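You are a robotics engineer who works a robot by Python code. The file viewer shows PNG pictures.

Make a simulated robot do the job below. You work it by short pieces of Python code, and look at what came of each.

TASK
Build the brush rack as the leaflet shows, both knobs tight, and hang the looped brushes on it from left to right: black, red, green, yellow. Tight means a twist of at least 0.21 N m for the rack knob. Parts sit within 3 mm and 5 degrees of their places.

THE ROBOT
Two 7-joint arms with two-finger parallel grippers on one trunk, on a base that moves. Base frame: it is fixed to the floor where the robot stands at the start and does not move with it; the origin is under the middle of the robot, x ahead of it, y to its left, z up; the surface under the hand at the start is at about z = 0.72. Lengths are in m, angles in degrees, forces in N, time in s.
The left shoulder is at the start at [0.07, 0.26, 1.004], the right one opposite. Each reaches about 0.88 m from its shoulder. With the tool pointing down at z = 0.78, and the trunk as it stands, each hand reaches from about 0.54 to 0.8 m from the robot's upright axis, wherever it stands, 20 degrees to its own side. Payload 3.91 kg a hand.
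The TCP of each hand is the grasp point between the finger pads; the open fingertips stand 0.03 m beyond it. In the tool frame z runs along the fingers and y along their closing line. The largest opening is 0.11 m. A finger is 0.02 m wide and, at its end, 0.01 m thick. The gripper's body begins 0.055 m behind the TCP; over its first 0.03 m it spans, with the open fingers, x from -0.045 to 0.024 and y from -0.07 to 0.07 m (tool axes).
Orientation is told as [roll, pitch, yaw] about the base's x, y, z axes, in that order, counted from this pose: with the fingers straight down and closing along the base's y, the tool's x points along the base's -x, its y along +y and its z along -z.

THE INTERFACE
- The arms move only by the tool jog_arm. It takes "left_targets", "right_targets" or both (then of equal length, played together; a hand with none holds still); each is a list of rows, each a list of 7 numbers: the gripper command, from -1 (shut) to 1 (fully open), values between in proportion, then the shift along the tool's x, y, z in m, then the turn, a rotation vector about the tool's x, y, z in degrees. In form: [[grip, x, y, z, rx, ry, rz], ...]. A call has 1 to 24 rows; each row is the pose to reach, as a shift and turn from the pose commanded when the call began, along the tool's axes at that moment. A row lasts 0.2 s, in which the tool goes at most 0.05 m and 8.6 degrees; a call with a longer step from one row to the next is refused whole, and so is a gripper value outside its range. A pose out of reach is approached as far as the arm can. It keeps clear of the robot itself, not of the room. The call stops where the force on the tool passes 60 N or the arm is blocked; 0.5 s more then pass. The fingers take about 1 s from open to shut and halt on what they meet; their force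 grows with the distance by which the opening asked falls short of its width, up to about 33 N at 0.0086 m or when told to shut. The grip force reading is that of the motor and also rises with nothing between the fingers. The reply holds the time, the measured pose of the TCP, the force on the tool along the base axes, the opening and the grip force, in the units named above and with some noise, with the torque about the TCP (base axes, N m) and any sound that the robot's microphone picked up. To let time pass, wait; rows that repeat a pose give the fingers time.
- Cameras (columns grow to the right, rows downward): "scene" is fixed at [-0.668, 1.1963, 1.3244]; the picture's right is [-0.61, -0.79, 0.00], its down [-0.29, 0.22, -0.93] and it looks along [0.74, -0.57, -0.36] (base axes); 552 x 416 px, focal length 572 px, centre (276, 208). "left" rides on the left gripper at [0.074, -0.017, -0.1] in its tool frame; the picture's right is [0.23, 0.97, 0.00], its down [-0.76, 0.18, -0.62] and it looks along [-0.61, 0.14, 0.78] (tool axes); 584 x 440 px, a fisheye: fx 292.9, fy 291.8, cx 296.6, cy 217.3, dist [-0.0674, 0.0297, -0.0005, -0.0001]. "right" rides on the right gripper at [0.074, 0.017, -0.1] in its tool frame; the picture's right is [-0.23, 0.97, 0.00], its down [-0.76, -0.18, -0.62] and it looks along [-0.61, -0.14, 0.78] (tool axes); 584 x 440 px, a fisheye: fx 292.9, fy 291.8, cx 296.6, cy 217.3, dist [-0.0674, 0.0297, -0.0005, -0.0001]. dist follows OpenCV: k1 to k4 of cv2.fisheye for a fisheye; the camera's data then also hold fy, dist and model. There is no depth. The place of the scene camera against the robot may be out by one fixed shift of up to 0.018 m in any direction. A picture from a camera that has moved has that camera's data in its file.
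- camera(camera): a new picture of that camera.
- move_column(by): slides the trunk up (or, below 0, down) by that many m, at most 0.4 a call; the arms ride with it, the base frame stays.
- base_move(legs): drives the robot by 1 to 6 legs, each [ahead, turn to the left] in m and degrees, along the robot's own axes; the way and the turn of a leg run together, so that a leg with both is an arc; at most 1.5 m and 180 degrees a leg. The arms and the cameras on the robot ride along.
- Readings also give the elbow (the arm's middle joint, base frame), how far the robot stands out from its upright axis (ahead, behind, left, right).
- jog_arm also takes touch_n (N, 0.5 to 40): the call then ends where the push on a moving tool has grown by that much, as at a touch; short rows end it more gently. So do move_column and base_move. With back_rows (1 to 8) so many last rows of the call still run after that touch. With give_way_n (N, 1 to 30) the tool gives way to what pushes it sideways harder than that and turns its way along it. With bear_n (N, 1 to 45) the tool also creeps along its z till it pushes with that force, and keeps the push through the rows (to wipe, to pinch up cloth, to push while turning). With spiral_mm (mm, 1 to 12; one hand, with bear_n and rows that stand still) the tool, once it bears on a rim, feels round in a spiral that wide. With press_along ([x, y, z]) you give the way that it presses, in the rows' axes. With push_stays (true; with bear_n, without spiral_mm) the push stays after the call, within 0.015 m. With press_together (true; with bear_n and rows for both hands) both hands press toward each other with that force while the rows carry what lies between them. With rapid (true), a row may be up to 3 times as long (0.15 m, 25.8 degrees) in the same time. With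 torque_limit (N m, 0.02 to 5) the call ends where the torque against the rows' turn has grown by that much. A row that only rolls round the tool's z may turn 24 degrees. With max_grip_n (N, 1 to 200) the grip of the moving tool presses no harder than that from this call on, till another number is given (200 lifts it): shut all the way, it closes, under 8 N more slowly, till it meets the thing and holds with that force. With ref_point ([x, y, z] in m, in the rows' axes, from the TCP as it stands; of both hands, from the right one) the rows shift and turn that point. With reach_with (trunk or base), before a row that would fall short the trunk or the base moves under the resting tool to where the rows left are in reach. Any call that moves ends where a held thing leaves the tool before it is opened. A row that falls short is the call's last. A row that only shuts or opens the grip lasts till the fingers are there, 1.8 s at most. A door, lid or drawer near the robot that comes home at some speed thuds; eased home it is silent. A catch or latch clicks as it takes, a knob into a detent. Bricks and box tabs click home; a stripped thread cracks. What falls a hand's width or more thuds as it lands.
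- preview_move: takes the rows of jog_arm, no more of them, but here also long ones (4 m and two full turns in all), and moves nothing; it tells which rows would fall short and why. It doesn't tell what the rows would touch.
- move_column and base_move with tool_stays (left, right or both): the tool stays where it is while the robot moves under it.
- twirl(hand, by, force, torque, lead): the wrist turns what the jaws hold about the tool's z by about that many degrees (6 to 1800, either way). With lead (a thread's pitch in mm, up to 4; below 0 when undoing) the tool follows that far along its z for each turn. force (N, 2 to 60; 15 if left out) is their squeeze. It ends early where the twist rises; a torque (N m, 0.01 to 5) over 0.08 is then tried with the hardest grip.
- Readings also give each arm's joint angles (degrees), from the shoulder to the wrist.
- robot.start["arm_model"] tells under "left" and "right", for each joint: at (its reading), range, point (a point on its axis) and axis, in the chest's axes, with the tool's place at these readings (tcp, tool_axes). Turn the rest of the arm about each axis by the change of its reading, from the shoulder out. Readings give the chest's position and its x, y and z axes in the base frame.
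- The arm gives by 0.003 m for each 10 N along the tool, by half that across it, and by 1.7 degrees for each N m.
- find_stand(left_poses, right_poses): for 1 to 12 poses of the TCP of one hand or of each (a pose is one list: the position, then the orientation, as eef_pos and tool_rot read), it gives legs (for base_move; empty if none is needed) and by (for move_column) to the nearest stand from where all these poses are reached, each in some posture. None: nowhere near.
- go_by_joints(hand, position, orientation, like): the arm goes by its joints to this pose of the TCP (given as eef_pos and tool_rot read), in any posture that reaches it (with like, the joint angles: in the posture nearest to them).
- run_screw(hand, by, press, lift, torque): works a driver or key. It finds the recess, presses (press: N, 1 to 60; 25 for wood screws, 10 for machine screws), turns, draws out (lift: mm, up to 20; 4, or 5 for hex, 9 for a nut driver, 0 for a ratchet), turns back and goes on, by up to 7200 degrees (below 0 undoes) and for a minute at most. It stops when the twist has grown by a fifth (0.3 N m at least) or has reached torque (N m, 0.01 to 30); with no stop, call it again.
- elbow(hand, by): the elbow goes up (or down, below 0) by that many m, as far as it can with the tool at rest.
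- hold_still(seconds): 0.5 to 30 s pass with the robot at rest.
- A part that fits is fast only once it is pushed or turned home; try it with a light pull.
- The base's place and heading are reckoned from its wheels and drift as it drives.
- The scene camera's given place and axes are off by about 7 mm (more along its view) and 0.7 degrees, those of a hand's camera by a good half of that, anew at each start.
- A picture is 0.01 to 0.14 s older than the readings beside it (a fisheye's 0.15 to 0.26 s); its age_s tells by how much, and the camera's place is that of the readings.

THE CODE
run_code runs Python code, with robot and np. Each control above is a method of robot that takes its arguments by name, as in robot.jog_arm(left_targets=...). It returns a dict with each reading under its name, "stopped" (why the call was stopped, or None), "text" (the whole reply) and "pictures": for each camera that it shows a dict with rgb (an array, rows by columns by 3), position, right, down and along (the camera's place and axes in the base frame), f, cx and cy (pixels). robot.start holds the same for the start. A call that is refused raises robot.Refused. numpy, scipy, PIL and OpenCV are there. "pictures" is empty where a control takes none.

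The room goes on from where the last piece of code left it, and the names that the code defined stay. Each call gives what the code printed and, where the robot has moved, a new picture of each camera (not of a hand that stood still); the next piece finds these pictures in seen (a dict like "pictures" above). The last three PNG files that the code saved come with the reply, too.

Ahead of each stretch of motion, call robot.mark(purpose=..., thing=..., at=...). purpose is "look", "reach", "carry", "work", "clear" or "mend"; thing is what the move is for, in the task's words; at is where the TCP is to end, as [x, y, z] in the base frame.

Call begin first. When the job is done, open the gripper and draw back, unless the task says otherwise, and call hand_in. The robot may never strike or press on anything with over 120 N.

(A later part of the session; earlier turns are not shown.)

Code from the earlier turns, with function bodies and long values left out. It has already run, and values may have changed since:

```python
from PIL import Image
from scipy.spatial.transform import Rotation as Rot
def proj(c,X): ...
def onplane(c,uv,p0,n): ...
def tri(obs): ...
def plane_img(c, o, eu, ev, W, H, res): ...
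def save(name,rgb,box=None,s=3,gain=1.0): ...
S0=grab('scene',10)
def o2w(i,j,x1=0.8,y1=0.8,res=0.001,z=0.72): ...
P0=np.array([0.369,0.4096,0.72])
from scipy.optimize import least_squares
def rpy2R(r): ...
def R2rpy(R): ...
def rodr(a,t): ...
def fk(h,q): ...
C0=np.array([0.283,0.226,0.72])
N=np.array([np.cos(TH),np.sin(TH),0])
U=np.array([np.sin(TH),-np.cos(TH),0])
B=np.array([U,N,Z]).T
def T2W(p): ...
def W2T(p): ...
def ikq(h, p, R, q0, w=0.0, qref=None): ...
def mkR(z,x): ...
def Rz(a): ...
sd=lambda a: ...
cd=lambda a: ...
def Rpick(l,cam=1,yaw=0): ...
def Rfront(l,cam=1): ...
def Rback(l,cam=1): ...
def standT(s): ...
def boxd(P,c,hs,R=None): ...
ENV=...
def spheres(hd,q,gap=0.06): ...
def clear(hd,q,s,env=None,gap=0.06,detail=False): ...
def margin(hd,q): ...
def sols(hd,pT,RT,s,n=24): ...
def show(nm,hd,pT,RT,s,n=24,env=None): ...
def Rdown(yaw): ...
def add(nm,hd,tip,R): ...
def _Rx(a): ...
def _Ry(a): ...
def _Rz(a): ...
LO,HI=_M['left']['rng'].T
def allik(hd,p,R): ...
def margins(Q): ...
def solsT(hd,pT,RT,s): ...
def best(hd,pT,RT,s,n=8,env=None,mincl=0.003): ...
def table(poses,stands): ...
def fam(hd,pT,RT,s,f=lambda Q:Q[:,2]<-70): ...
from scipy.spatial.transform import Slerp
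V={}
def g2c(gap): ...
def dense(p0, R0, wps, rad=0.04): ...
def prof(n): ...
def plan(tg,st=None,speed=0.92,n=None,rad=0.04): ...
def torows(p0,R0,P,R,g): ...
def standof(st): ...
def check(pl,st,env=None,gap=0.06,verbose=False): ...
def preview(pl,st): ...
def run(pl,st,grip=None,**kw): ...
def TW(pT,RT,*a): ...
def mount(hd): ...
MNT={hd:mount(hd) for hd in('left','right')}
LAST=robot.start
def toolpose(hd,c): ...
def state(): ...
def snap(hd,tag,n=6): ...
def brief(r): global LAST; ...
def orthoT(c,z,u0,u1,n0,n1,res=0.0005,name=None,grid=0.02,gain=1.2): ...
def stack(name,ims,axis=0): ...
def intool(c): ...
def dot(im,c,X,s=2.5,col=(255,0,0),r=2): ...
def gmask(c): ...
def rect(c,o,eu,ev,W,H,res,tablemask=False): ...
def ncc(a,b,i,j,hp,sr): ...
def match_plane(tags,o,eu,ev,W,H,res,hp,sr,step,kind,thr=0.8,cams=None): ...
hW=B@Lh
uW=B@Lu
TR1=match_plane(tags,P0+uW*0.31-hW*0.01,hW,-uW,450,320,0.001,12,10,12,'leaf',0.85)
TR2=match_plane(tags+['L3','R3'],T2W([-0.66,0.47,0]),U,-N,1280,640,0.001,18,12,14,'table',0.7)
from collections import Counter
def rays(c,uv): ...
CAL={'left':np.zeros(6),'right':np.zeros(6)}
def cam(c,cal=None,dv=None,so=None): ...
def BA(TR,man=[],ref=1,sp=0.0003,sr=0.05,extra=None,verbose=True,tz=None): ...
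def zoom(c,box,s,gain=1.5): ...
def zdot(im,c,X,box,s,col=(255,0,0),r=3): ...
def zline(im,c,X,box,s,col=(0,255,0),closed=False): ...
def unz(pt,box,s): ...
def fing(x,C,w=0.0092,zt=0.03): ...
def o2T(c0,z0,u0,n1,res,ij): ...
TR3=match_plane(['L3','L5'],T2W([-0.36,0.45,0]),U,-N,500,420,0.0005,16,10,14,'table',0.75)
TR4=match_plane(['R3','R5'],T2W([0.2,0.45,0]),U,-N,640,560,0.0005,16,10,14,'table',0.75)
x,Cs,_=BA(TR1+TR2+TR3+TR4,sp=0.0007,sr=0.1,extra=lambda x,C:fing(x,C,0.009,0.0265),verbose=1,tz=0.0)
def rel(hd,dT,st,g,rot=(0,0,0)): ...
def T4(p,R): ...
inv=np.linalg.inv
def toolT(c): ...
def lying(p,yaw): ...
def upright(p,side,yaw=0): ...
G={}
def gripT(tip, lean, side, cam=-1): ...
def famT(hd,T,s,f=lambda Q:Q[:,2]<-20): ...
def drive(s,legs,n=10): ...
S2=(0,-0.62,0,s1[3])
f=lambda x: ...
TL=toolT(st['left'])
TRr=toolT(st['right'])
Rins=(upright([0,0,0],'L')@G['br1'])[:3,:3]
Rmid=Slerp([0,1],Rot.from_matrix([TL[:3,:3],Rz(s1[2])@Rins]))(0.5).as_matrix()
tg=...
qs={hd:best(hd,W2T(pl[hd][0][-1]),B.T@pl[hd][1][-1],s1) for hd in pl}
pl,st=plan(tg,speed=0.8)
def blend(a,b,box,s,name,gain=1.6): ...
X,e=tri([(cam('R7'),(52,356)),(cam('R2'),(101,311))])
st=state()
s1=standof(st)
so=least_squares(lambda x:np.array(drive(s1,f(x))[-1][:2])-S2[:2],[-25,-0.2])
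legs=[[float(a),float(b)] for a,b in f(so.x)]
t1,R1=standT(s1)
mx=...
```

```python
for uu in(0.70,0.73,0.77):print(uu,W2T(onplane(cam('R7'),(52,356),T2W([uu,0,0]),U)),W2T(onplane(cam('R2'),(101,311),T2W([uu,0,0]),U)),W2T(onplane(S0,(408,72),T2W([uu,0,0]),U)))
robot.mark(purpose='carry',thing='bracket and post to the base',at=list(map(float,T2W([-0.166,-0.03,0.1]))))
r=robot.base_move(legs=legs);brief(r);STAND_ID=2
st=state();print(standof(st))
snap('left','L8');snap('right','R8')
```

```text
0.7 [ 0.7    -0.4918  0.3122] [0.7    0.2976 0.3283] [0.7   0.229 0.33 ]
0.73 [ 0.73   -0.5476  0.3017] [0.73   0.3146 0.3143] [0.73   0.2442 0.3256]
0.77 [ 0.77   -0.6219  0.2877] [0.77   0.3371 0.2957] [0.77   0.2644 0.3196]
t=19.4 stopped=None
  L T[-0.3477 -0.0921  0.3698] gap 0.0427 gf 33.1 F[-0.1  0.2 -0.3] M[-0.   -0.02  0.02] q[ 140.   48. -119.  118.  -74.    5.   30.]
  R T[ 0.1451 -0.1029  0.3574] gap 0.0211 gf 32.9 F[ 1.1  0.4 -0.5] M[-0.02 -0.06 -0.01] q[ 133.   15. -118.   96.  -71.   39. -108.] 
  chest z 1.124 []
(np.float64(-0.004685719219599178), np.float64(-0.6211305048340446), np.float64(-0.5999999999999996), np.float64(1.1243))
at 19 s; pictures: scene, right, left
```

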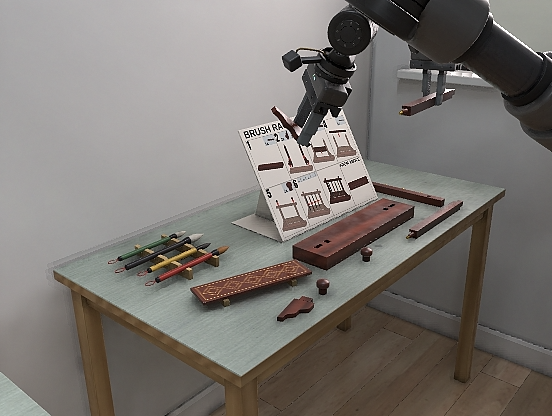

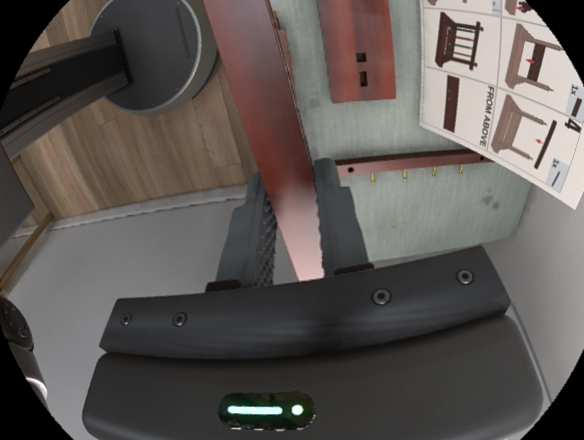

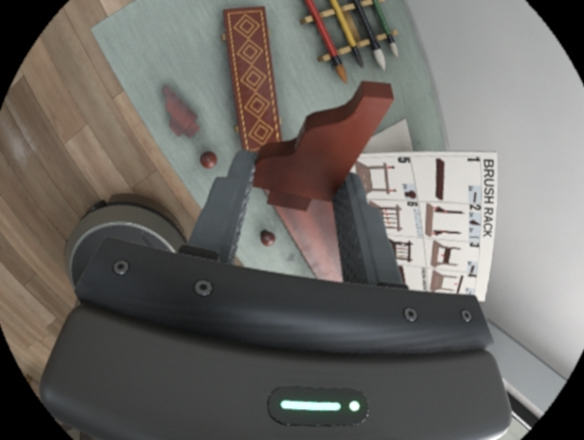

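```python
SOFF={0:x[16:19].copy(),1:np.zeros(3),2:np.zeros(3)}
def fixp(p,R=None,so=None):
    so=SOFF[STAND_ID] if so is None else so;Q=Rot.from_rotvec([0,0,so[2]]).as_matrix();p=C0+Q@(np.array(p)-C0)+[so[0],so[1],0]
    return p if R is None else (p,Q@R)
def cam(c,cal=None,dv=None,so=None):
    if isinstance(c,str):c=V[c]
    hd=c['hd'];cal=CAL[hd] if cal is None else cal;p,R=c['p'],c['R']
    if dv is not None:p=p+dv[:3];R=Rot.from_rotvec(dv[3:]).as_matrix()@R
    p,R=fixp(p,R,SOFF[c['stand']] if so is None else so)
    d=dict(c);d['position']=p+R@(MNT[hd][0]+cal[:3]);Rc=R@Rot.from_rotvec(cal[3:]).as_matrix()@MNT[hd][1];d['right'],d['down'],d['along']=Rc.T;d['p']=p;d['R']=R
    return d
def state():
    o={};r=LAST
    for hd in('left','right'):
        p,R=fixp(*toolpose(hd,robot.camera(camera=hd)['pictures'][hd]))
        o[hd]=dict(p=p,R=R,q=np.array(r[hd+'_joint angles']),gap=r[hd+'_finger_gap'])
    o['chest']=fixp(r['chest position']);o['xyh']=np.array(r['robot x, y, heading'])+[0,0,np.degrees(SOFF[STAND_ID][2])];return o
def brief(r):
    global LAST;LAST=r
    s='t=%.1f stopped=%s'%(r['clock'],r['stopped'])
    for hd in('left','right'):s+='\n  %s T%s gap %.4f gf %.1f F%s M%s q%s'%(hd[0].upper(),W2T(fixp(r[hd+'_eef_pos'])),r[hd+'_finger_gap'],r[hd+'_grasp_force'],(B.T@r[hd+'_contact_force']).round(1),(B.T@r[hd+'_wrist_torque']).round(2),np.round(r[hd+'_joint angles']))
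    known=('clock','left_','right_','trunk travel','robot x','stands out','chest ','left joints allow','right joints allow')
    ex=[l for l in r['text'].split('\n') if l.strip() and not l.startswith(known) and l!=r['stopped']]
    print(s,'\n  chest z %.3f'%r['chest position'][2],ex)
def mk(purpose,thing,pT):
    so=SOFF[STAND_ID];Q=Rot.from_rotvec([0,0,-so[2]]).as_matrix();p=C0+Q@(T2W(pT)-C0-[so[0],so[1],0]);robot.mark(purpose=purpose,thing=thing,at=[round(float(a),4) for a in p])
def matches(tags,sr=14):
    cs={t:cam(t) for t in tags}
    a=match_plane(tags,P0+uW*0.31-hW*0.01,hW,-uW,450,320,0.001,12,sr,12,'leaf',0.85,cs)
    b=match_plane(tags,T2W([-0.66,0.47,0]),U,-N,1280,660,0.001,18,sr,14,'table',0.75,cs);return a+b
TR5=[k for k in matches(['L7','L8','R7','R8','L0','R0','R2']) if any(t[1] in'78' for t,_ in k['obs'])]
print(Counter((k['kind'],t) for k in TR5 for t,_ in k['obs']))
TRA=TR1+TR2+TR3+TR4+TR5
FING=lambda x,C:fing(x,C,0.009,0.0265)
x,Cs,stands=BA(TRA,sp=0.0007,sr=0.1,extra=FING,verbose=1,tz=0.0)
def adopt(x,stands):
    CAL['left']=x[:6].copy();CAL['right']=x[6:12].copy()
    for i,s in enumerate(stands):SOFF[s]=x[16+3*i:19+3*i].copy()
adopt(x,stands);o=16+3*len(stands)
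for i,t in enumerate(sorted(Cs)):print(t,(x[o+6*i:o+6*i+3]*1e3).round(2),np.degrees(x[o+6*i+3:o+6*i+6]).round(3))
orthoT(Cs['L8'],0.01,-0.58,-0.05,-0.17,0.13,0.0004,'a.png')
stack('b.png',[orthoT(Cs[t],0.04,0.0,0.25,-0.07,0.07,0.00025,None,0.01) for t in('R8','R0')])
```

```text
Counter({('table', 'R2'): 399, ('leaf', 'R2'): 338, ('table', 'R0'): 310, ('table', 'R7'): 294, ('leaf', 'L0'): 243, ('table', 'L7'): 217, ('leaf', 'L8'): 211, ('leaf', 'R8'): 201, ('table', 'R8'): 175, ('leaf', 'R0'): 170, ('table', 'L0'): 165, ('table', 'L8'): 98, ('leaf', 'L7'): 20})
L mm [ 0.37  1.24 -1.83] +- [0.24 0.2  0.3 ] deg [ 0.47 -0.18  0.01] +- [0.05 0.05 0.06]
R mm [ 1.61  1.49 -1.45] +- [0.24 0.22 0.31] deg [-0.05 -0.19  0.32] +- [0.05 0.05 0.06]
table dz -0.15 +- 0.24 stands {0: array([-2.33, -1.86, -0.1 ]), 2: array([ 7.22, -1.83, -0.01])}
L0 [-0.39  0.32  0.54] [ 0.146 -0.04   0.019]
L1 [ 0.02 -1.17  2.15] [-0.02  -0.174 -0.022]
L2 [ 0.23 -0.44 -0.85] [-0.183  0.122  0.081]
L3 [-0.17 -0.91 -1.14] [ 0.075 -0.068 -0.07 ]
L5 [-0.06  0.29 -0.51] [ 0.047 -0.038 -0.042]
L7 [-0.03  0.24 -0.44] [-0.067  0.106  0.073]
L8 [0.21 0.46 0.46] [ 0.051 -0.009  0.004]
R0 [ 1.24  0.51 -0.64] [-0.024 -0.096 -0.026]
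R1 [-0.87  0.34  1.08] [ 0.096 -0.067  0.003]
R2 [ 0.09  0.19 -0.55] [-0.109  0.201 -0.005]
R3 [ 0.89 -0.08  0.55] [-0.05   0.011 -0.095]
R5 [-1.08  0.85  0.24] [ 0.031 -0.012 -0.003]
R7 [ 0.12 -0.12  0.57] [-0.001 -0.041  0.018]
R8 [-0.2  -0.46 -0.64] [-0.048 -0.011  0.048]
at 19 s; pictures: a.png, b.png
```

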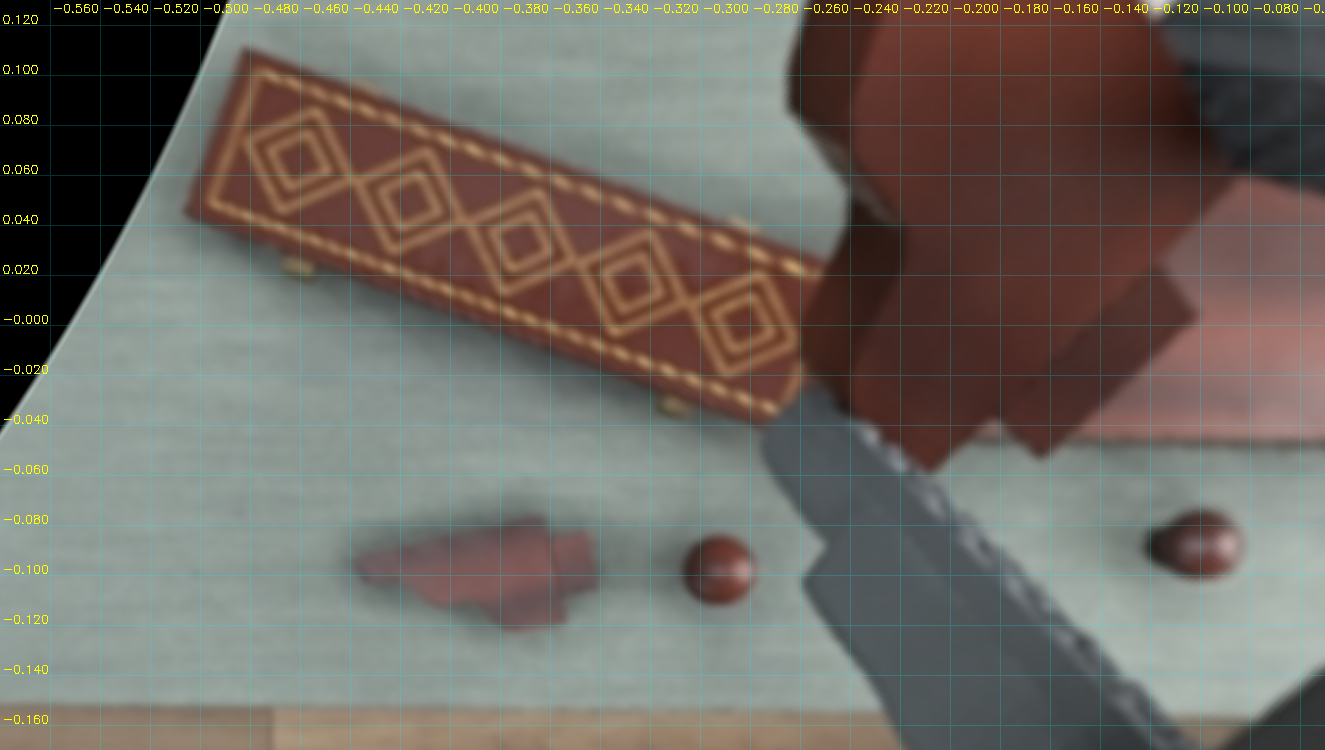

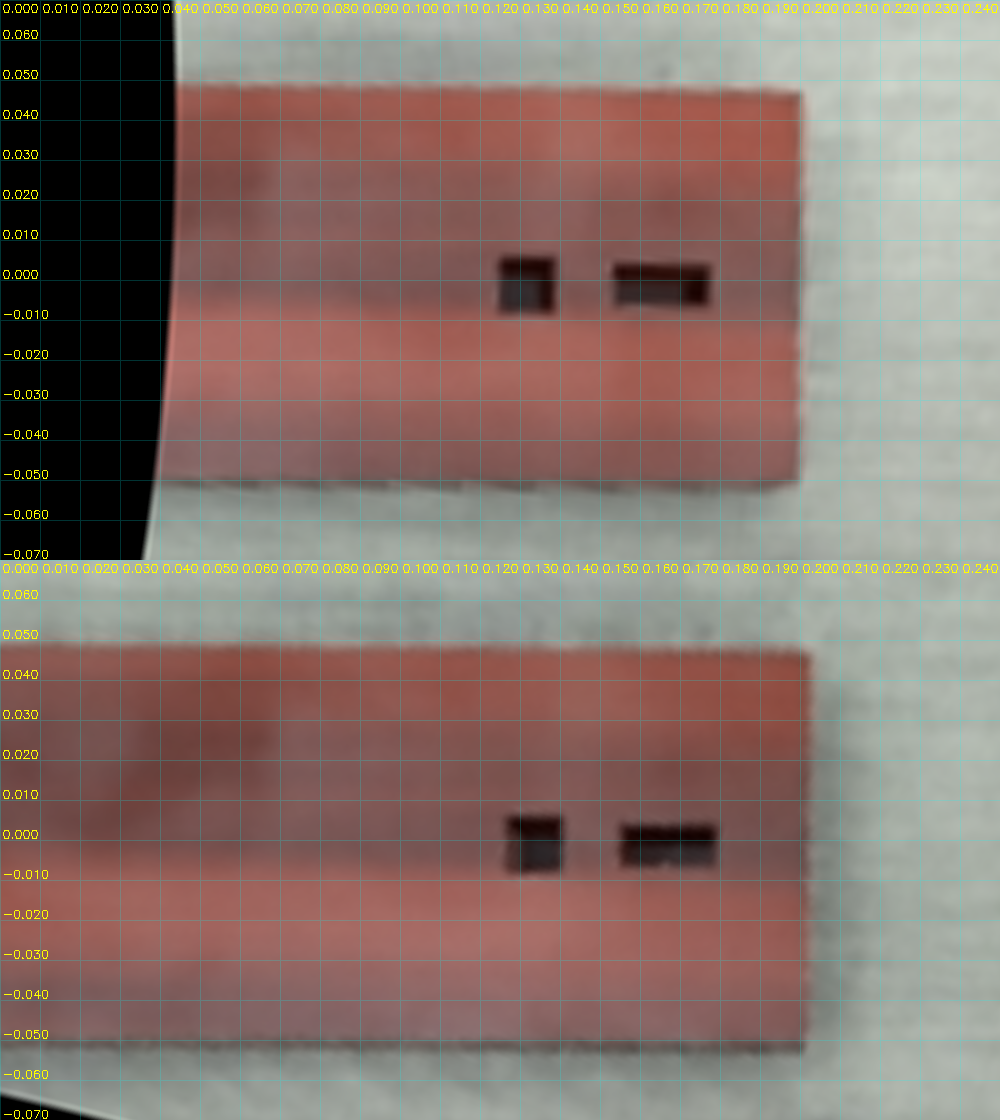

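```python
from scipy.ndimage import map_coordinates,gaussian_filter
def camT(c):
    if isinstance(c,str):c=cam(c)
    d=dict(c);d['position']=W2T(c['position'])
    for k in('right','down','along'):d[k]=B.T@c[k]
    if 'p' in c:d['T']=T4(W2T(c['p']),B.T@c['R'])
    return d
def segpts(segs,ns,trim=0.15):
    P=[];D=[]
    for (a,b),n in zip(segs,ns):
        a=np.array(a,float);b=np.array(b,float);t=np.linspace(trim,1-trim,n)[:,None];P.append(a+(b-a)*t);D.append(np.tile((b-a)/np.linalg.norm(b-a),(n,1)))
    return np.concatenate(P),np.concatenate(D)
def findedges(c,P,D,sr,usemask=True,thr=2.0):
    if '_g' not in c:c['_g']=np.stack([np.sqrt(c['rgb'][...,k].clip(0))*11 for k in range(3)])
    uv=proj(c,P);t=proj(c,P+D*1e-4)-uv;t/=np.linalg.norm(t,axis=1)[:,None];nr=np.c_[-t[:,1],t[:,0]]
    s=np.arange(-sr-1.5,sr+1.51,0.25);pr=0
    for k in(-1,0,1):
        q=uv[:,None]+nr[:,None]*s[None,:,None]+t[:,None]*k*0.8
        pr=pr+np.stack([map_coordinates(c['_g'][ch],[q[...,1],q[...,0]],order=1,mode='nearest') for ch in range(3)],-1)/3
    from scipy.ndimage import gaussian_filter1d
    g=np.linalg.norm(gaussian_filter1d(pr,2.2,axis=1,order=1),axis=2)*4;g2=g.copy();g2[:,:6]=0;g2[:,-6:]=0
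    i=(g2*np.exp(-0.5*(s/(1.5*sr))**2)).argmax(1).clip(1,len(s)-2);k=np.arange(len(P));a,b,cc=g[k,i-1],g[k,i],g[k,i+1]
    off=s[i]+0.25*np.clip(0.5*(a-cc)/(a-2*b+cc-1e-9),-1,1);ok=(b>=a)&(b>=cc)&(b>thr)&(uv[:,0]>3)&(uv[:,0]<c['rgb'].shape[1]-4)&(uv[:,1]>3)&(uv[:,1]<c['rgb'].shape[0]-4)
    if usemask and 'hd' in c:
        if '_m' not in c:c['_m']=gmask(V[c['tag']]|dict(zip(('position','right','down','along'),[V[c['tag']][k] for k in('position','right','down','along')])))
        ok&=c['_m'][uv[:,1].astype(int).clip(0,439),uv[:,0].astype(int).clip(0,583)]>0
    return uv+nr*off[:,None],nr,ok
def fitedges(items,x0,sig,srs=(5,3,2),px=3.0,verbose=True,sp=0.3):
    # items: (camera, function x->segments, usemask)
    x=np.array(x0,float);x0=x.copy();sig=np.array(sig,float)
    for sr in srs:
        M=[]
        for c,fn,um in items:
            sg=fn(x);ns=[int(np.clip(np.linalg.norm(proj(c,a)-proj(c,b))/px,2,25)) for a,b in sg];P,D=segpts(sg,ns);e,nr,ok=findedges(c,P,D,sr,um);M.append((ns,e,nr,ok,np.repeat(np.minimum(1,np.sqrt(5/np.array(ns))),ns)))
        def res(x,raw=False):
            r=[(((proj(c,segpts(fn(x),m[0])[0])-m[1])*m[2]).sum(1)*(1 if raw else m[4]))[m[3]] for (c,fn,um),m in zip(items,M)]
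            if raw:return r
            r=np.concatenate(r)/sp;return np.r_[np.sign(r)*np.sqrt(2*np.log1p(r*r/2)),(x-x0)/sig]
        s=least_squares(res,x,x_scale=sig);x=s.x
    sg=np.sqrt(np.diag(np.linalg.inv(s.jac.T@s.jac)))
    if verbose:print('x',x.round(5),'\n+-',sg.round(5),[(len(r),round(float(np.median(np.abs(r))),2) if len(r) else None) for r in res(x,True)])
    return x
def rectsegs(T,cu,cn,hu,hn,z=0,sides='flbr'):
    c=[(T@[cu+a*hu,cn+b*hn,z,1])[:3] for a,b in((-1,-1),(1,-1),(1,1),(-1,1))]
    return [dict(f=(c[0],c[1]),r=(c[1],c[2]),b=(c[2],c[3]),l=(c[3],c[0]))[s] for s in sides]
def drawsegs(c,segs,box,s,gain=1.5,col=(0,255,0),im=None):
    if im is None:im=zoom(c,box,s,gain)
    for a,b in segs:zline(im,c,[a,b],box,s,col)
    return im
def baseT(x):return T4([x[0],x[1],x[3]],Rz(x[2]))
def basesegs(x,which='LRO',outer='flbr'):
    T=baseT(x);s=[]
    if 'O' in which:s+=rectsegs(T,0,0,x[4],x[5],0,outer)
    for k,sg in(('L',-1),('R',1)):
        if k in which:s+=rectsegs(T,sg*x[6],0,x[7],x[7])+rectsegs(T,sg*x[8],0,x[9],x[10])
    return s
CT={t:camT(Cs[t]) for t in Cs}
items=[(CT['R0'],lambda x:basesegs(x,'LRO','lbr'),True),(CT['R1'],lambda x:basesegs(x,'LRO','lbr'),True),(CT['R2'],lambda x:basesegs(x,'LRO','lr'),True),(CT['R8'],lambda x:basesegs(x,'RO','br'),True),(CT['R7'],lambda x:basesegs(x,'RO','fr'),True),(CT['L7'],lambda x:basesegs(x,'L')[4:]+basesegs(x,'O','l'),True)]
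XB=fitedges(items,[0,0,-0.5,0.035,0.203,0.05,0.134,0.007,0.168,0.012,0.005],[0.003,0.003,1,0.005,0.004,0.002,0.003,0.001,0.003,0.001,0.001],srs=(3,2,1.5))
stack('a.png',[drawsegs(CT['R0'],basesegs(XB),(290,0,560,120),5),drawsegs(CT['R2'],basesegs(XB),(250,0,520,120),5)])
stack('b.png',[drawsegs(CT['R8'],basesegs(XB),(310,10,410,110),6),drawsegs(CT['L7'],basesegs(XB),(20,190,120,290),6)],1)
```

```text
x [-0.0031  0.0015 -0.5111  0.0328  0.2054  0.05    0.1356  0.0069  0.1699  0.0118  0.0049] 
+- [0.0001 0.0001 0.0265 0.0002 0.0001 0.0002 0.0001 0.0001 0.0001 0.0001 0.0001] [(86, 0.06), (85, 0.08), (46, 0.18), (50, 0.1), (33, 0.2), (7, 0.25)]
at 19 s; pictures: a.png, b.png
```

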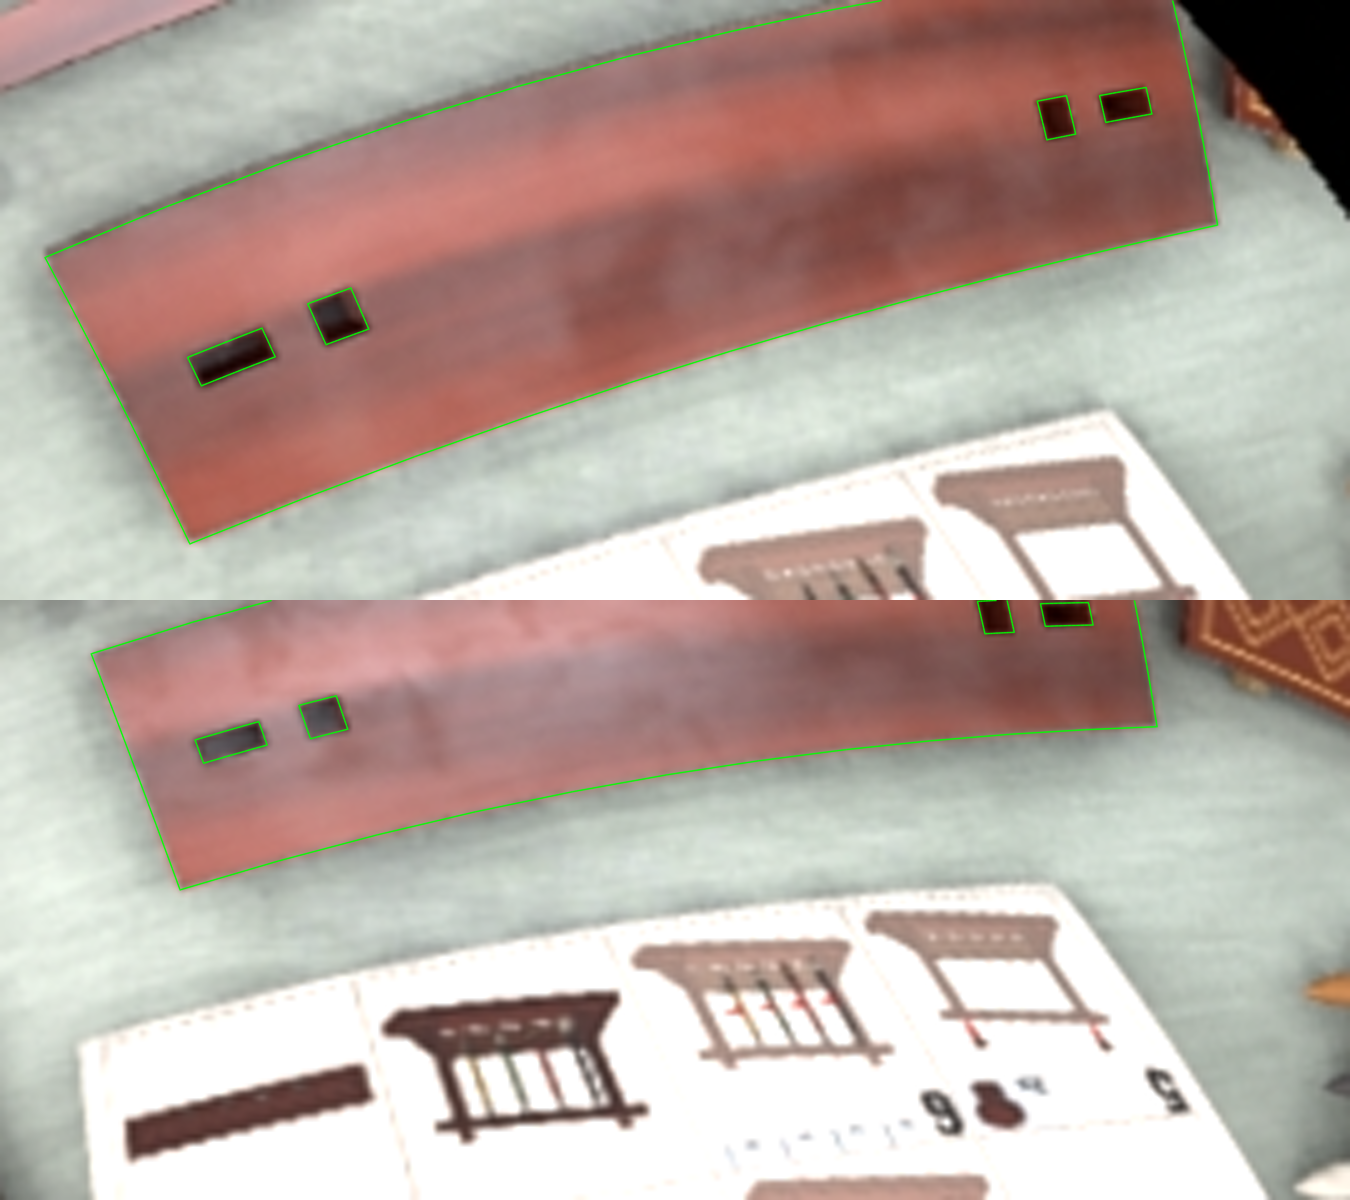

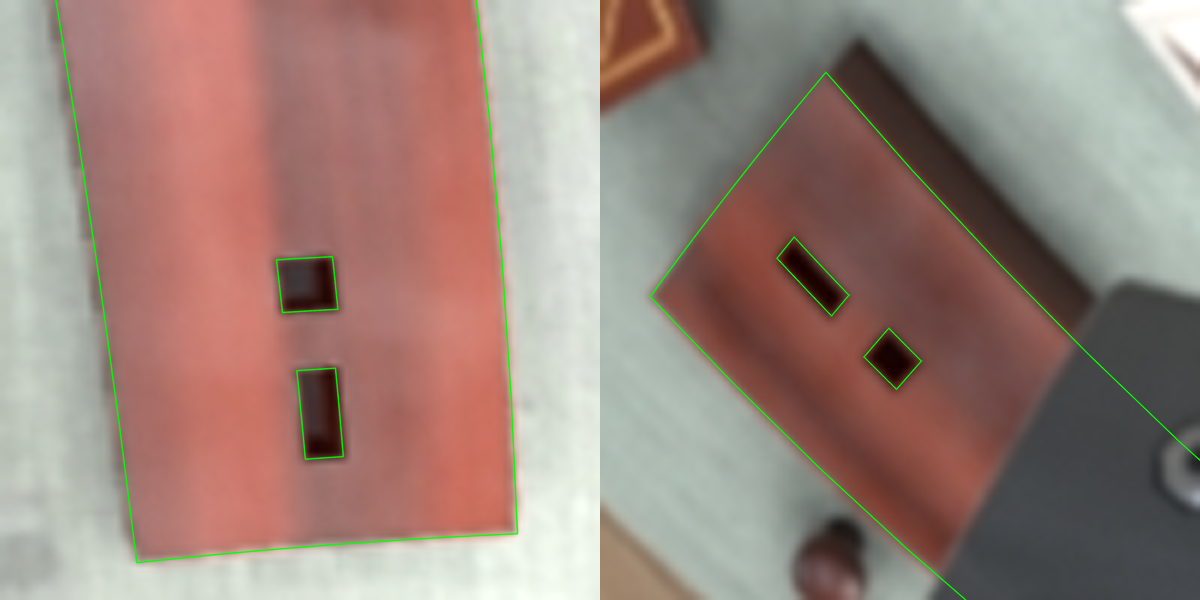

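```python
def pT(T,p):return (T@np.r_[p,1])[:3]
def dT(x):return T4(x[:3],Rot.from_rotvec(x[3:6],degrees=True).as_matrix())
BR=dict(w=0.022,h=0.0785,t=0.005,tw=0.0118,tl=0.016,tt=0.0047)
def brsegs(T,d=BR,side=1,back=True):
    f=side*d['t'];ft=side*d['tt'];w,h,tw,tl=d['w'],d['h'],d['tw'],d['tl']
    s=[((f,w,0.026),(f,w,h)),((f,w,0),(f,tw,0)),((f,-w,0),(f,-tw,0)),((ft,tw,0),(ft,tw,-tl)),((ft,-tw,0),(ft,-tw,-tl)),((ft,tw,-tl),(ft,-tw,-tl)),((f,w,h),(-f,w,h))]
    return [(pT(T,a),pT(T,b)) for a,b in s]
c=camT('L5');fn=lambda x:brsegs(lying([x[0],x[1],x[7]],x[2]),dict(w=x[3],h=x[4],tw=x[5],tl=x[6],t=x[7],tt=x[7]-0.0003))[:6]+[(pT(lying([x[0],x[1],x[7]],x[2]),(x[7],-x[3],0.001)),pT(lying([x[0],x[1],x[7]],x[2]),(x[7],-x[3],0.016)))]
c=camT(Cs['L5'])
xb=fitedges([(c,fn,False)],[-0.183,0.385,4,0.022,0.0785,0.0118,0.016,0.005],[0.003,0.003,2,0.001,0.002,0.001,0.002,0.0001])
a=drawsegs(c,fn(xb),(220,60,420,240),4)
def camtool(c):
    d=intool(cam(c));return d
BR.update(w=xb[3],tw=xb[5],tl=xb[6])
c=camtool('L7');T0=inv(G['br1']);fn=lambda x:brsegs(T0@dT(x))
xi=fitedges([(c,fn,False)],np.zeros(6),[0.0004,0.0005,0.001,0.5,0.5,0.5]);G['br1']=inv(T0@dT(xi));print(G['br1'])
b=drawsegs(c,fn(xi),(220,60,420,240),4);stack('a.png',[a,b],1)
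print('knob2',tri([(CT['L8'],proj(CT['L8'],[-0.098,-0.088,0.01])),(CT['L7'],(58.5,284))]))
def slot(side,kind,dz=0,x=None):
    x=XB if x is None else x;u=(x[6] if kind=='post' else x[8])*(1 if side=='R' else -1);return baseT(x)@upright([u,0,dz],side)
def WT(T,*a):return TW(T[:3,3],T[:3,:3],*a)
HO=upright([0.0,-0.09,0.15],'R',-90)
ENV['base']=((XB[0],XB[1],0.0165),(0.205,0.05,0.0165),Rz(XB[2]));ENV['knob2']=((-0.114,-0.09,0.016),(0.014,0.014,0.016),None)
TLp=slot('L','br',0.016+0.012)@G['br1']
tg={'left':[WT(slot('L','br',0.12)@G['br1'],0.06),WT(TLp)],'right':[WT(HO@G['pB'])]}
pl,st=plan(tg,speed=0.85);check(pl,st,verbose=True);preview(pl,st)
```

```text
x [-0.1842  0.3848  4.3507  0.0222  0.0785  0.0119  0.0163  0.005 ] 
+- [0.0003 0.0001 0.1127 0.0001 0.002  0.0001 0.0002 0.0001] [(54, 0.07)]
x [ 0.      0.0001  0.0001  0.1666 -0.2338 -0.2641] 
+- [0.0002 0.0001 0.0003 0.1651 0.2421 0.2077] [(59, 0.12)]
[[-0.4204 -0.0048 -0.9073  0.0267]
 [-0.0002  1.     -0.0052  0.    ]
 [ 0.9073 -0.002  -0.4204  0.0245]
 [ 0.      0.      0.      1.    ]]
knob2 (array([-0.1064, -0.0874,  0.0189]), [array([-0.2, -1.2]), array([0.3, 1.2])])
    0 [ 138.   48. -116.  120.  -75.    2.   31.] 0.267 chest 2
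    1 [ 138.   46. -120.  123.  -71.   -2.   32.] 0.261 chest 7
    2 [ 134.   44. -120.  126.  -71.  -10.   32.] 0.249 chest 7
    3 [ 124.   43. -108.  128.  -80.  -17.   32.] 0.241 chest 7
    5 [ 133.   27. -137.  131.  -58.  -31.   34.] 0.223 chest 2
    6 [  67.   40.  -80.  130.   70. -115. -146.] 0.231 chest 7
    7 [  65.   39.  -82.  130.   67. -108. -145.] 0.220 base 15
    8 [  68.   38.  -93.  129.   69. -101. -144.] 0.198 base 15
    9 [  67.   37.  -96.  127.   65.  -94. -142.] 0.173 knob2 23
    10 [  67.   37. -101.  124.   59.  -88. -137.] 0.142 knob2 23
    11 [  72.   34. -114.  120.   61.  -82. -130.] 0.107 knob2 23
    12 [  71.   32. -120.  116.   64.  -79. -128.] 0.073 knob2 23
    13 [  69.   32. -121.  113.   64.  -77. -126.] 0.049 knob2 23
    14 [  67.   31. -121.  112.   63.  -75. -126.] 0.038 knob2 23
left rows 15 min margin 0 clear (np.float64(0.03758502340898393), 'knob2', 23, 14) bad [4, ('jump', 6)] end q [  67.   31. -121.  112.   63.  -75. -126.]
    0 [ 132.   17. -117.   97.  -69.   39. -106.] 0.195 chest 2
    1 [ 130.   20. -114.   98.  -66.   38. -104.] 0.204 chest 2
    2 [ 126.   24. -110.  100.  -63.   35. -102.] 0.216 chest 2
    3 [ 122.   28. -107.  101.  -59.   33. -100.] 0.227 chest 2
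    4 [ 120.   31. -107.  103.  -52.   32.  -98.] 0.230 rwall 3
    5 [ 117.   33. -107.  105.  -45.   30.  -97.] 0.214 rwall 3
    6 [ 114.   36. -107.  106.  -38.   28.  -96.] 0.201 rwall 3
    7 [ 110.   38. -106.  107.  -31.   27.  -96.] 0.190 rwall 3
    8 [ 104.   39. -104.  107.  -26.   25.  -97.] 0.180 rwall 3
    9 [ 100.   40. -104.  108.  -18.   24.  -98.] 0.176 rwall 3
    10 [  94.   41. -101.  107.  -13.   23. -100.] 0.173 rwall 3
    11 [  88.   41.  -99.  106.   -8.   24. -102.] 0.174 rwall 3
    12 [  82.   40.  -97.  105.   -2.   24. -104.] 0.178 rwall 3
    13 [  76.   39.  -93.  103.    0.   26. -106.] 0.183 rwall 3
    14 [  75.   38.  -95.  103.    4.   26. -106.] 0.182 base 24
right rows 15 min margin 15 clear (np.float64(0.1727292768117555), 'rwall', 3, 10) bad [] end q [  75.   38.  -95.  103.    4.   26. -106.]
every row is in reach
at 19 s; pictures: scene, a.png
```

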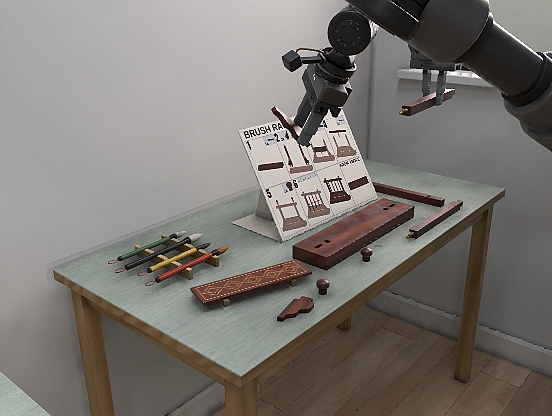

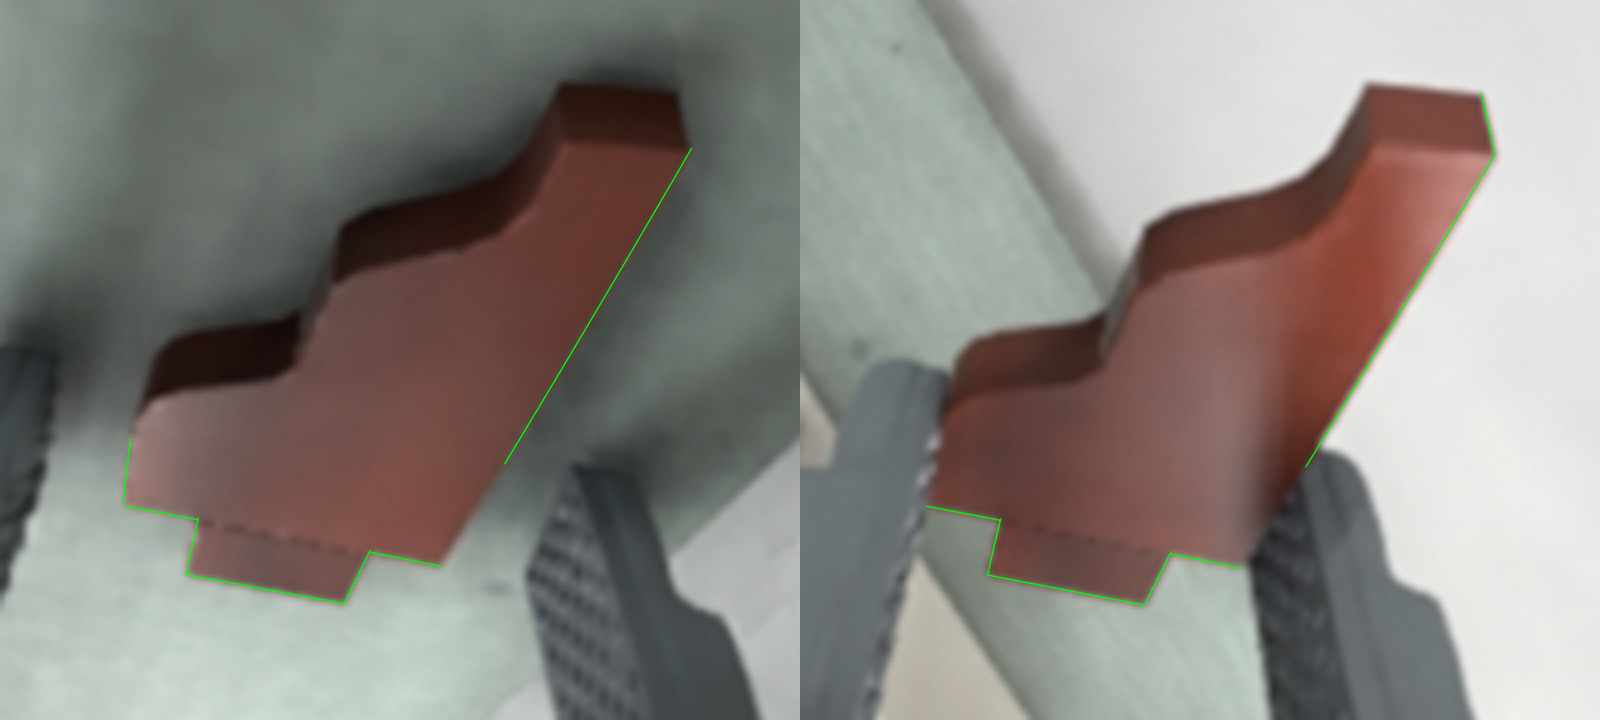

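```python
def ikloc(hd,p,R,q0):
    q=np.array(q0,float)
    for k in range(3):
        lo=np.clip((LO+12-q)/12,0,1);hi=np.clip((q-HI+12)/12,0,1);q,ok=ikq(hd,p,R,q+2.0*(lo-hi))
    return q,ok
def check(pl,st,env=None,gap=0.06,verbose=False):
    s=standof(st);t,Rs=standT(s);ends={}
    for hd,(P,R) in pl.items():
        q=st[hd]['q'].copy();worst=(9,'',0,0);mm=999;bad=[];mx=0
        for i in range(len(P)):
            qn,ok=ikloc(hd,Rs.T@(W2T(P[i])-t),Rs.T@B.T@R[i],q);mx=max(mx,np.abs(qn-q).max())
            if not ok:bad.append(i)
            q=qn;c=clear(hd,q,s,env,gap);mm=min(mm,margin(hd,q))
            if c[0]<worst[0]:worst=(*c,i)
            if verbose:print('   ',i,q.round(0),'%.3f %s %d'%c)
        print(hd,'rows',len(P),'min margin %.0f'%mm,'max step %.0f'%mx,'clear %.3f %s/%d row %d'%worst,'bad',bad,'end q',q.round(0));ends[hd]=q
    return ends
Ta=slot('L','br',0.10)@G['br1'];Tb=toolT(st['left'])
Rm=Slerp([0,1],Rot.from_matrix([Tb[:3,:3],Ta[:3,:3]]))(0.5).as_matrix()
tg={'left':[TW([-0.25,-0.02,0.24],Rm,0.15),WT(Ta,0.06),WT(TLp)],'right':[WT(HO@G['pB'])]}
pl,st=plan(tg,speed=0.85);check(pl,st,verbose=True);preview(pl,st)
```

```text
0 [ 139.   48. -119.  120.  -73.    3.   31.] 0.265 chest 2
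    1 [ 136.   46. -120.  122.  -71.   -3.   31.] 0.262 chest 2
    2 [ 132.   43. -121.  123.  -69.  -11.   31.] 0.257 chest 2
    3 [ 129.   39. -122.  124.  -68.  -18.   30.] 0.252 chest 2
    4 [ 125.   36. -123.  124.  -67.  -26.   29.] 0.247 chest 2
    5 [ 121.   33. -124.  124.  -66.  -33.   29.] 0.240 base 15
    6 [ 118.   29. -126.  124.  -66.  -39.   28.] 0.215 base 15
    7 [ 115.   26. -127.  124.  -66.  -46.   28.] 0.193 base 15
    8 [ 112.   22. -129.  123.  -67.  -52.   28.] 0.173 base 15
    9 [ 110.   19. -131.  123.  -69.  -58.   29.] 0.156 base 15
    10 [ 107.   14. -133.  122.  -72.  -63.   31.] 0.135 knob2 23
    11 [ 102.   10. -136.  119.  -76.  -69.   34.] 0.104 knob2 23
    12 [  98.    8. -138.  115.  -73.  -73.   32.] 0.070 knob2 23
    13 [  96.    8. -141.  113.  -67.  -75.   29.] 0.048 knob2 23
    14 [  96.    7. -142.  112.  -64.  -75.   26.] 0.037 knob2 23
left rows 15 min margin 5 max step 8 clear 0.037 knob2/23 row 14 bad [] end q [  96.    7. -142.  112.  -64.  -75.   26.]
    0 [ 132.   17. -116.   97.  -70.   39. -106.] 0.195 chest 2
    1 [ 129.   20. -114.   98.  -66.   37. -104.] 0.204 chest 2
    2 [ 126.   24. -111.  100.  -62.   35. -101.] 0.215 chest 2
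    3 [ 123.   27. -108.  102.  -57.   34. -100.] 0.226 chest 2
    4 [ 119.   31. -106.  103.  -53.   31.  -98.] 0.230 rwall 3
    5 [ 115.   33. -104.  105.  -47.   29.  -97.] 0.214 rwall 3
    6 [ 111.   36. -102.  106.  -42.   27.  -97.] 0.199 rwall 3
    7 [ 106.   38. -100.  107.  -36.   26.  -98.] 0.188 rwall 3
    8 [101.  40. -98. 107. -30.  24. -98.] 0.179 rwall 3
    9 [  96.   41.  -97.  107.  -24.   23. -100.] 0.174 rwall 3
    10 [  90.   41.  -96.  107.  -18.   23. -102.] 0.172 rwall 3
    11 [  85.   41.  -94.  106.  -12.   23. -103.] 0.173 rwall 3
    12 [  79.   40.  -93.  105.   -5.   24. -105.] 0.178 rwall 3
    13 [  75.   39.  -92.  103.   -1.   25. -107.] 0.184 rwall 3
    14 [  73.   38.  -91.  103.    1.   26. -107.] 0.182 base 24
right rows 15 min margin 14 max step 6 clear 0.172 rwall/3 row 10 bad [] end q [  73.   38.  -91.  103.    1.   26. -107.]
every row is in reach
at 19 s; pictures: scene
```

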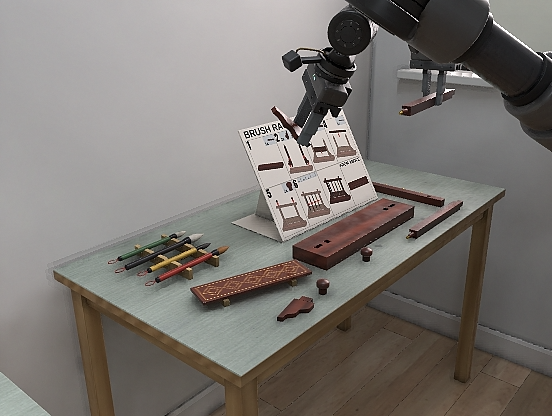

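```python
def hold(pl,k=1): return {hd:(np.r_[P,np.repeat(P[-1:],k,0)],np.r_[R,np.repeat(R[-1:],k,0)]) for hd,(P,R) in pl.items()}
mk('carry','left bracket into the base',(slot('L','br')@G['br1'])[:3,3])
r=run(hold(pl),st)
snap('left','L9');snap('right','R9')
c=camT('L9')
def baseviews(c,which,outer,um=True,sig=(0.002,0.002,0.5,0.001),srs=(5,3,2),sel=None):
    def fn(x):
        s=basesegs(np.r_[x,XB[4:]],which,outer);return s if sel is None else sel(s,np.r_[x,XB[4:]])
    x=fitedges([(c,fn,um)],XB[:4],sig,srs);return np.r_[x,XB[4:]]
im=drawsegs(c,basesegs(XB)+brsegs(c['T']@inv(G['br1'])),(130,60,470,300),4,1.8);Image.fromarray(im).save('a.png')
```

```text
t=22.9 stopped=None
  L T[-0.1737 -0.0242  0.083 ] gap 0.0427 gf 32.9 F[0.1 0.1 0.3] M[-0.03  0.02  0.  ] q[  95.   10. -140.  112.  -58.  -76.   17.]
  R T[ 0.0203 -0.0909  0.2615] gap 0.0211 gf 33.6 F[-0.6 -0.2 -1.6] M[ 0.01 -0.    0.01] q[  73.   39.  -91.  103.    1.   26. -107.] 
  chest z 1.124 []
at 23 s; pictures: scene, right, left, a.png
```

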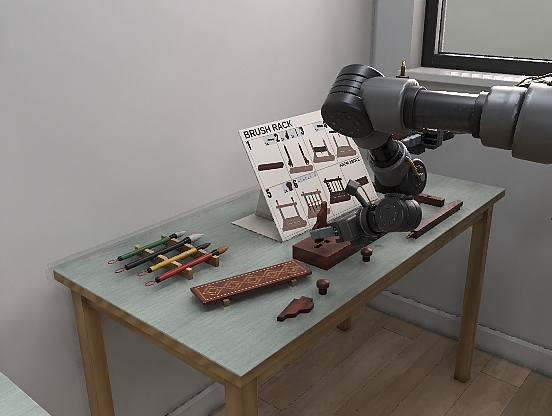

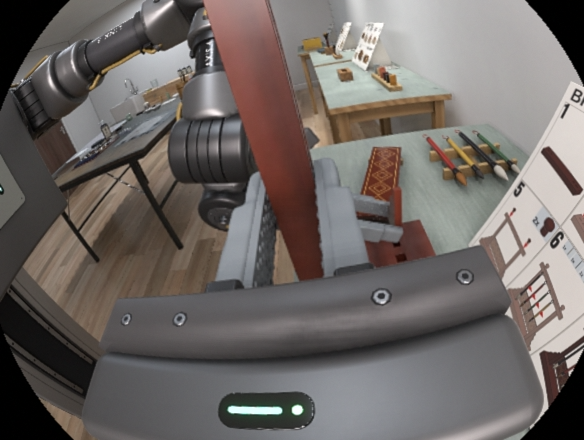

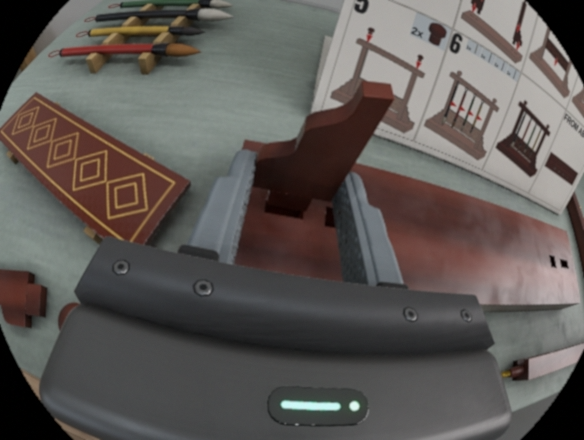

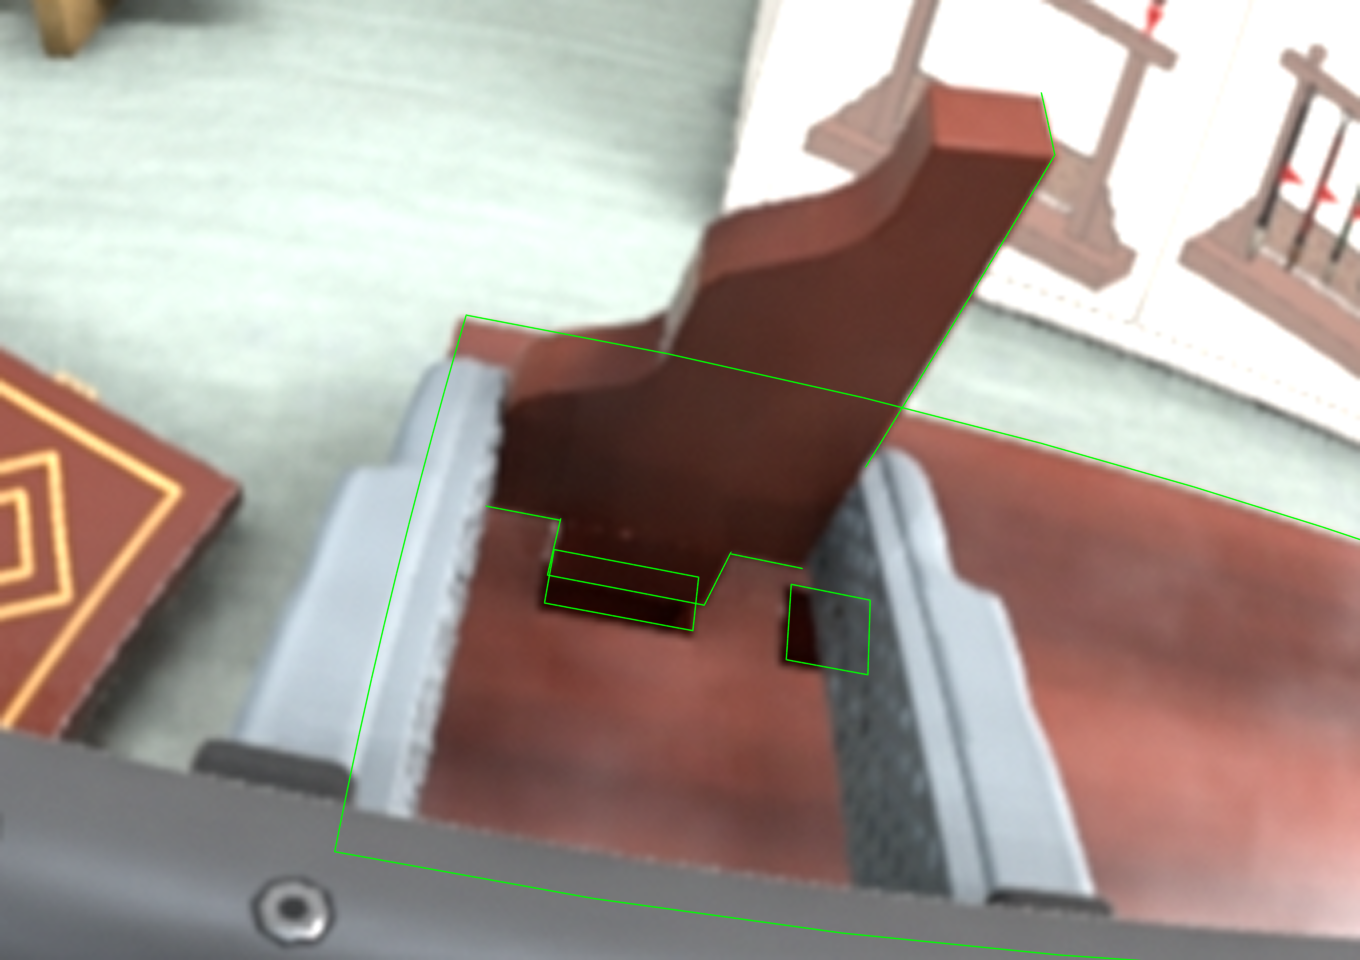

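```python
def bseg(T,names):
    L,W,p,ph,b,bu,bn=XB[4:];D={}
    for k,sg in(('L',-1),('R',1)):
        for s in'flbr':D['p'+k+s]=rectsegs(T,sg*p,0,ph,ph,0,s)[0];D['b'+k+s]=rectsegs(T,sg*b,0,bu,bn,0,s)[0]
    out=[]
    for n in names:
        if isinstance(n,str):out.append(D[n])
        else:
            s,a,b_=n
            q={'f':((a,-W,0),(b_,-W,0)),'b':((a,W,0),(b_,W,0)),'l':((-L,a,0),(-L,b_,0)),'r':((L,a,0),(L,b_,0)),'F':((a,-W,-XB[3]),(b_,-W,-XB[3]))}[s];out.append((pT(T,q[0]),pT(T,q[1])))
    return out
def fitbase(c,names,T0=None,sig=(0.0015,0.0015,0.0008,0.12,0.12,0.2),srs=(4,2.5,2),piv=None,um=False):
    T0=baseT(XB) if T0 is None else T0;Pv=T4(c['position'] if piv is None else piv,np.eye(3));f=lambda x:Pv@dT(x)@inv(Pv)@T0
    x=fitedges([(c,lambda x:bseg(f(x),names),um)],np.zeros(6),sig,srs);return f(x)
names=['bLf','bLl','pLl',('b',-0.11,0.2),('r',-0.05,0.05),('f',0.03,0.2),('b',-0.204,-0.19),('l',0.03,0.05)]+['pR'+s for s in'flbr']+['bR'+s for s in'flbr']
Tb=fitbase(c,names)
Tpart=c['T']@inv(G['br1']);E=inv(Tb@upright([-XB[8],0,0],'L'))@Tpart
print('part in slot frame (f,g,a) mm',E[:3,3]*1e3,Rot.from_matrix(E[:3,:3]).as_rotvec(degrees=True))
Image.fromarray(drawsegs(c,bseg(Tb,names),(200,100,584,340),4,1.8)).save('a.png')
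```

```text
x [-0.0009 -0.0005  0.0002 -0.1403 -0.0203 -0.0293] 
+- [0.0002 0.0003 0.0004 0.0988 0.0558 0.0422] [(93, 0.12)]
part in slot frame (f,g,a) mm [ 0.0669  0.3336 26.7269] [-0.1782  0.0892 -0.0791]
at 23 s; pictures: a.png
```

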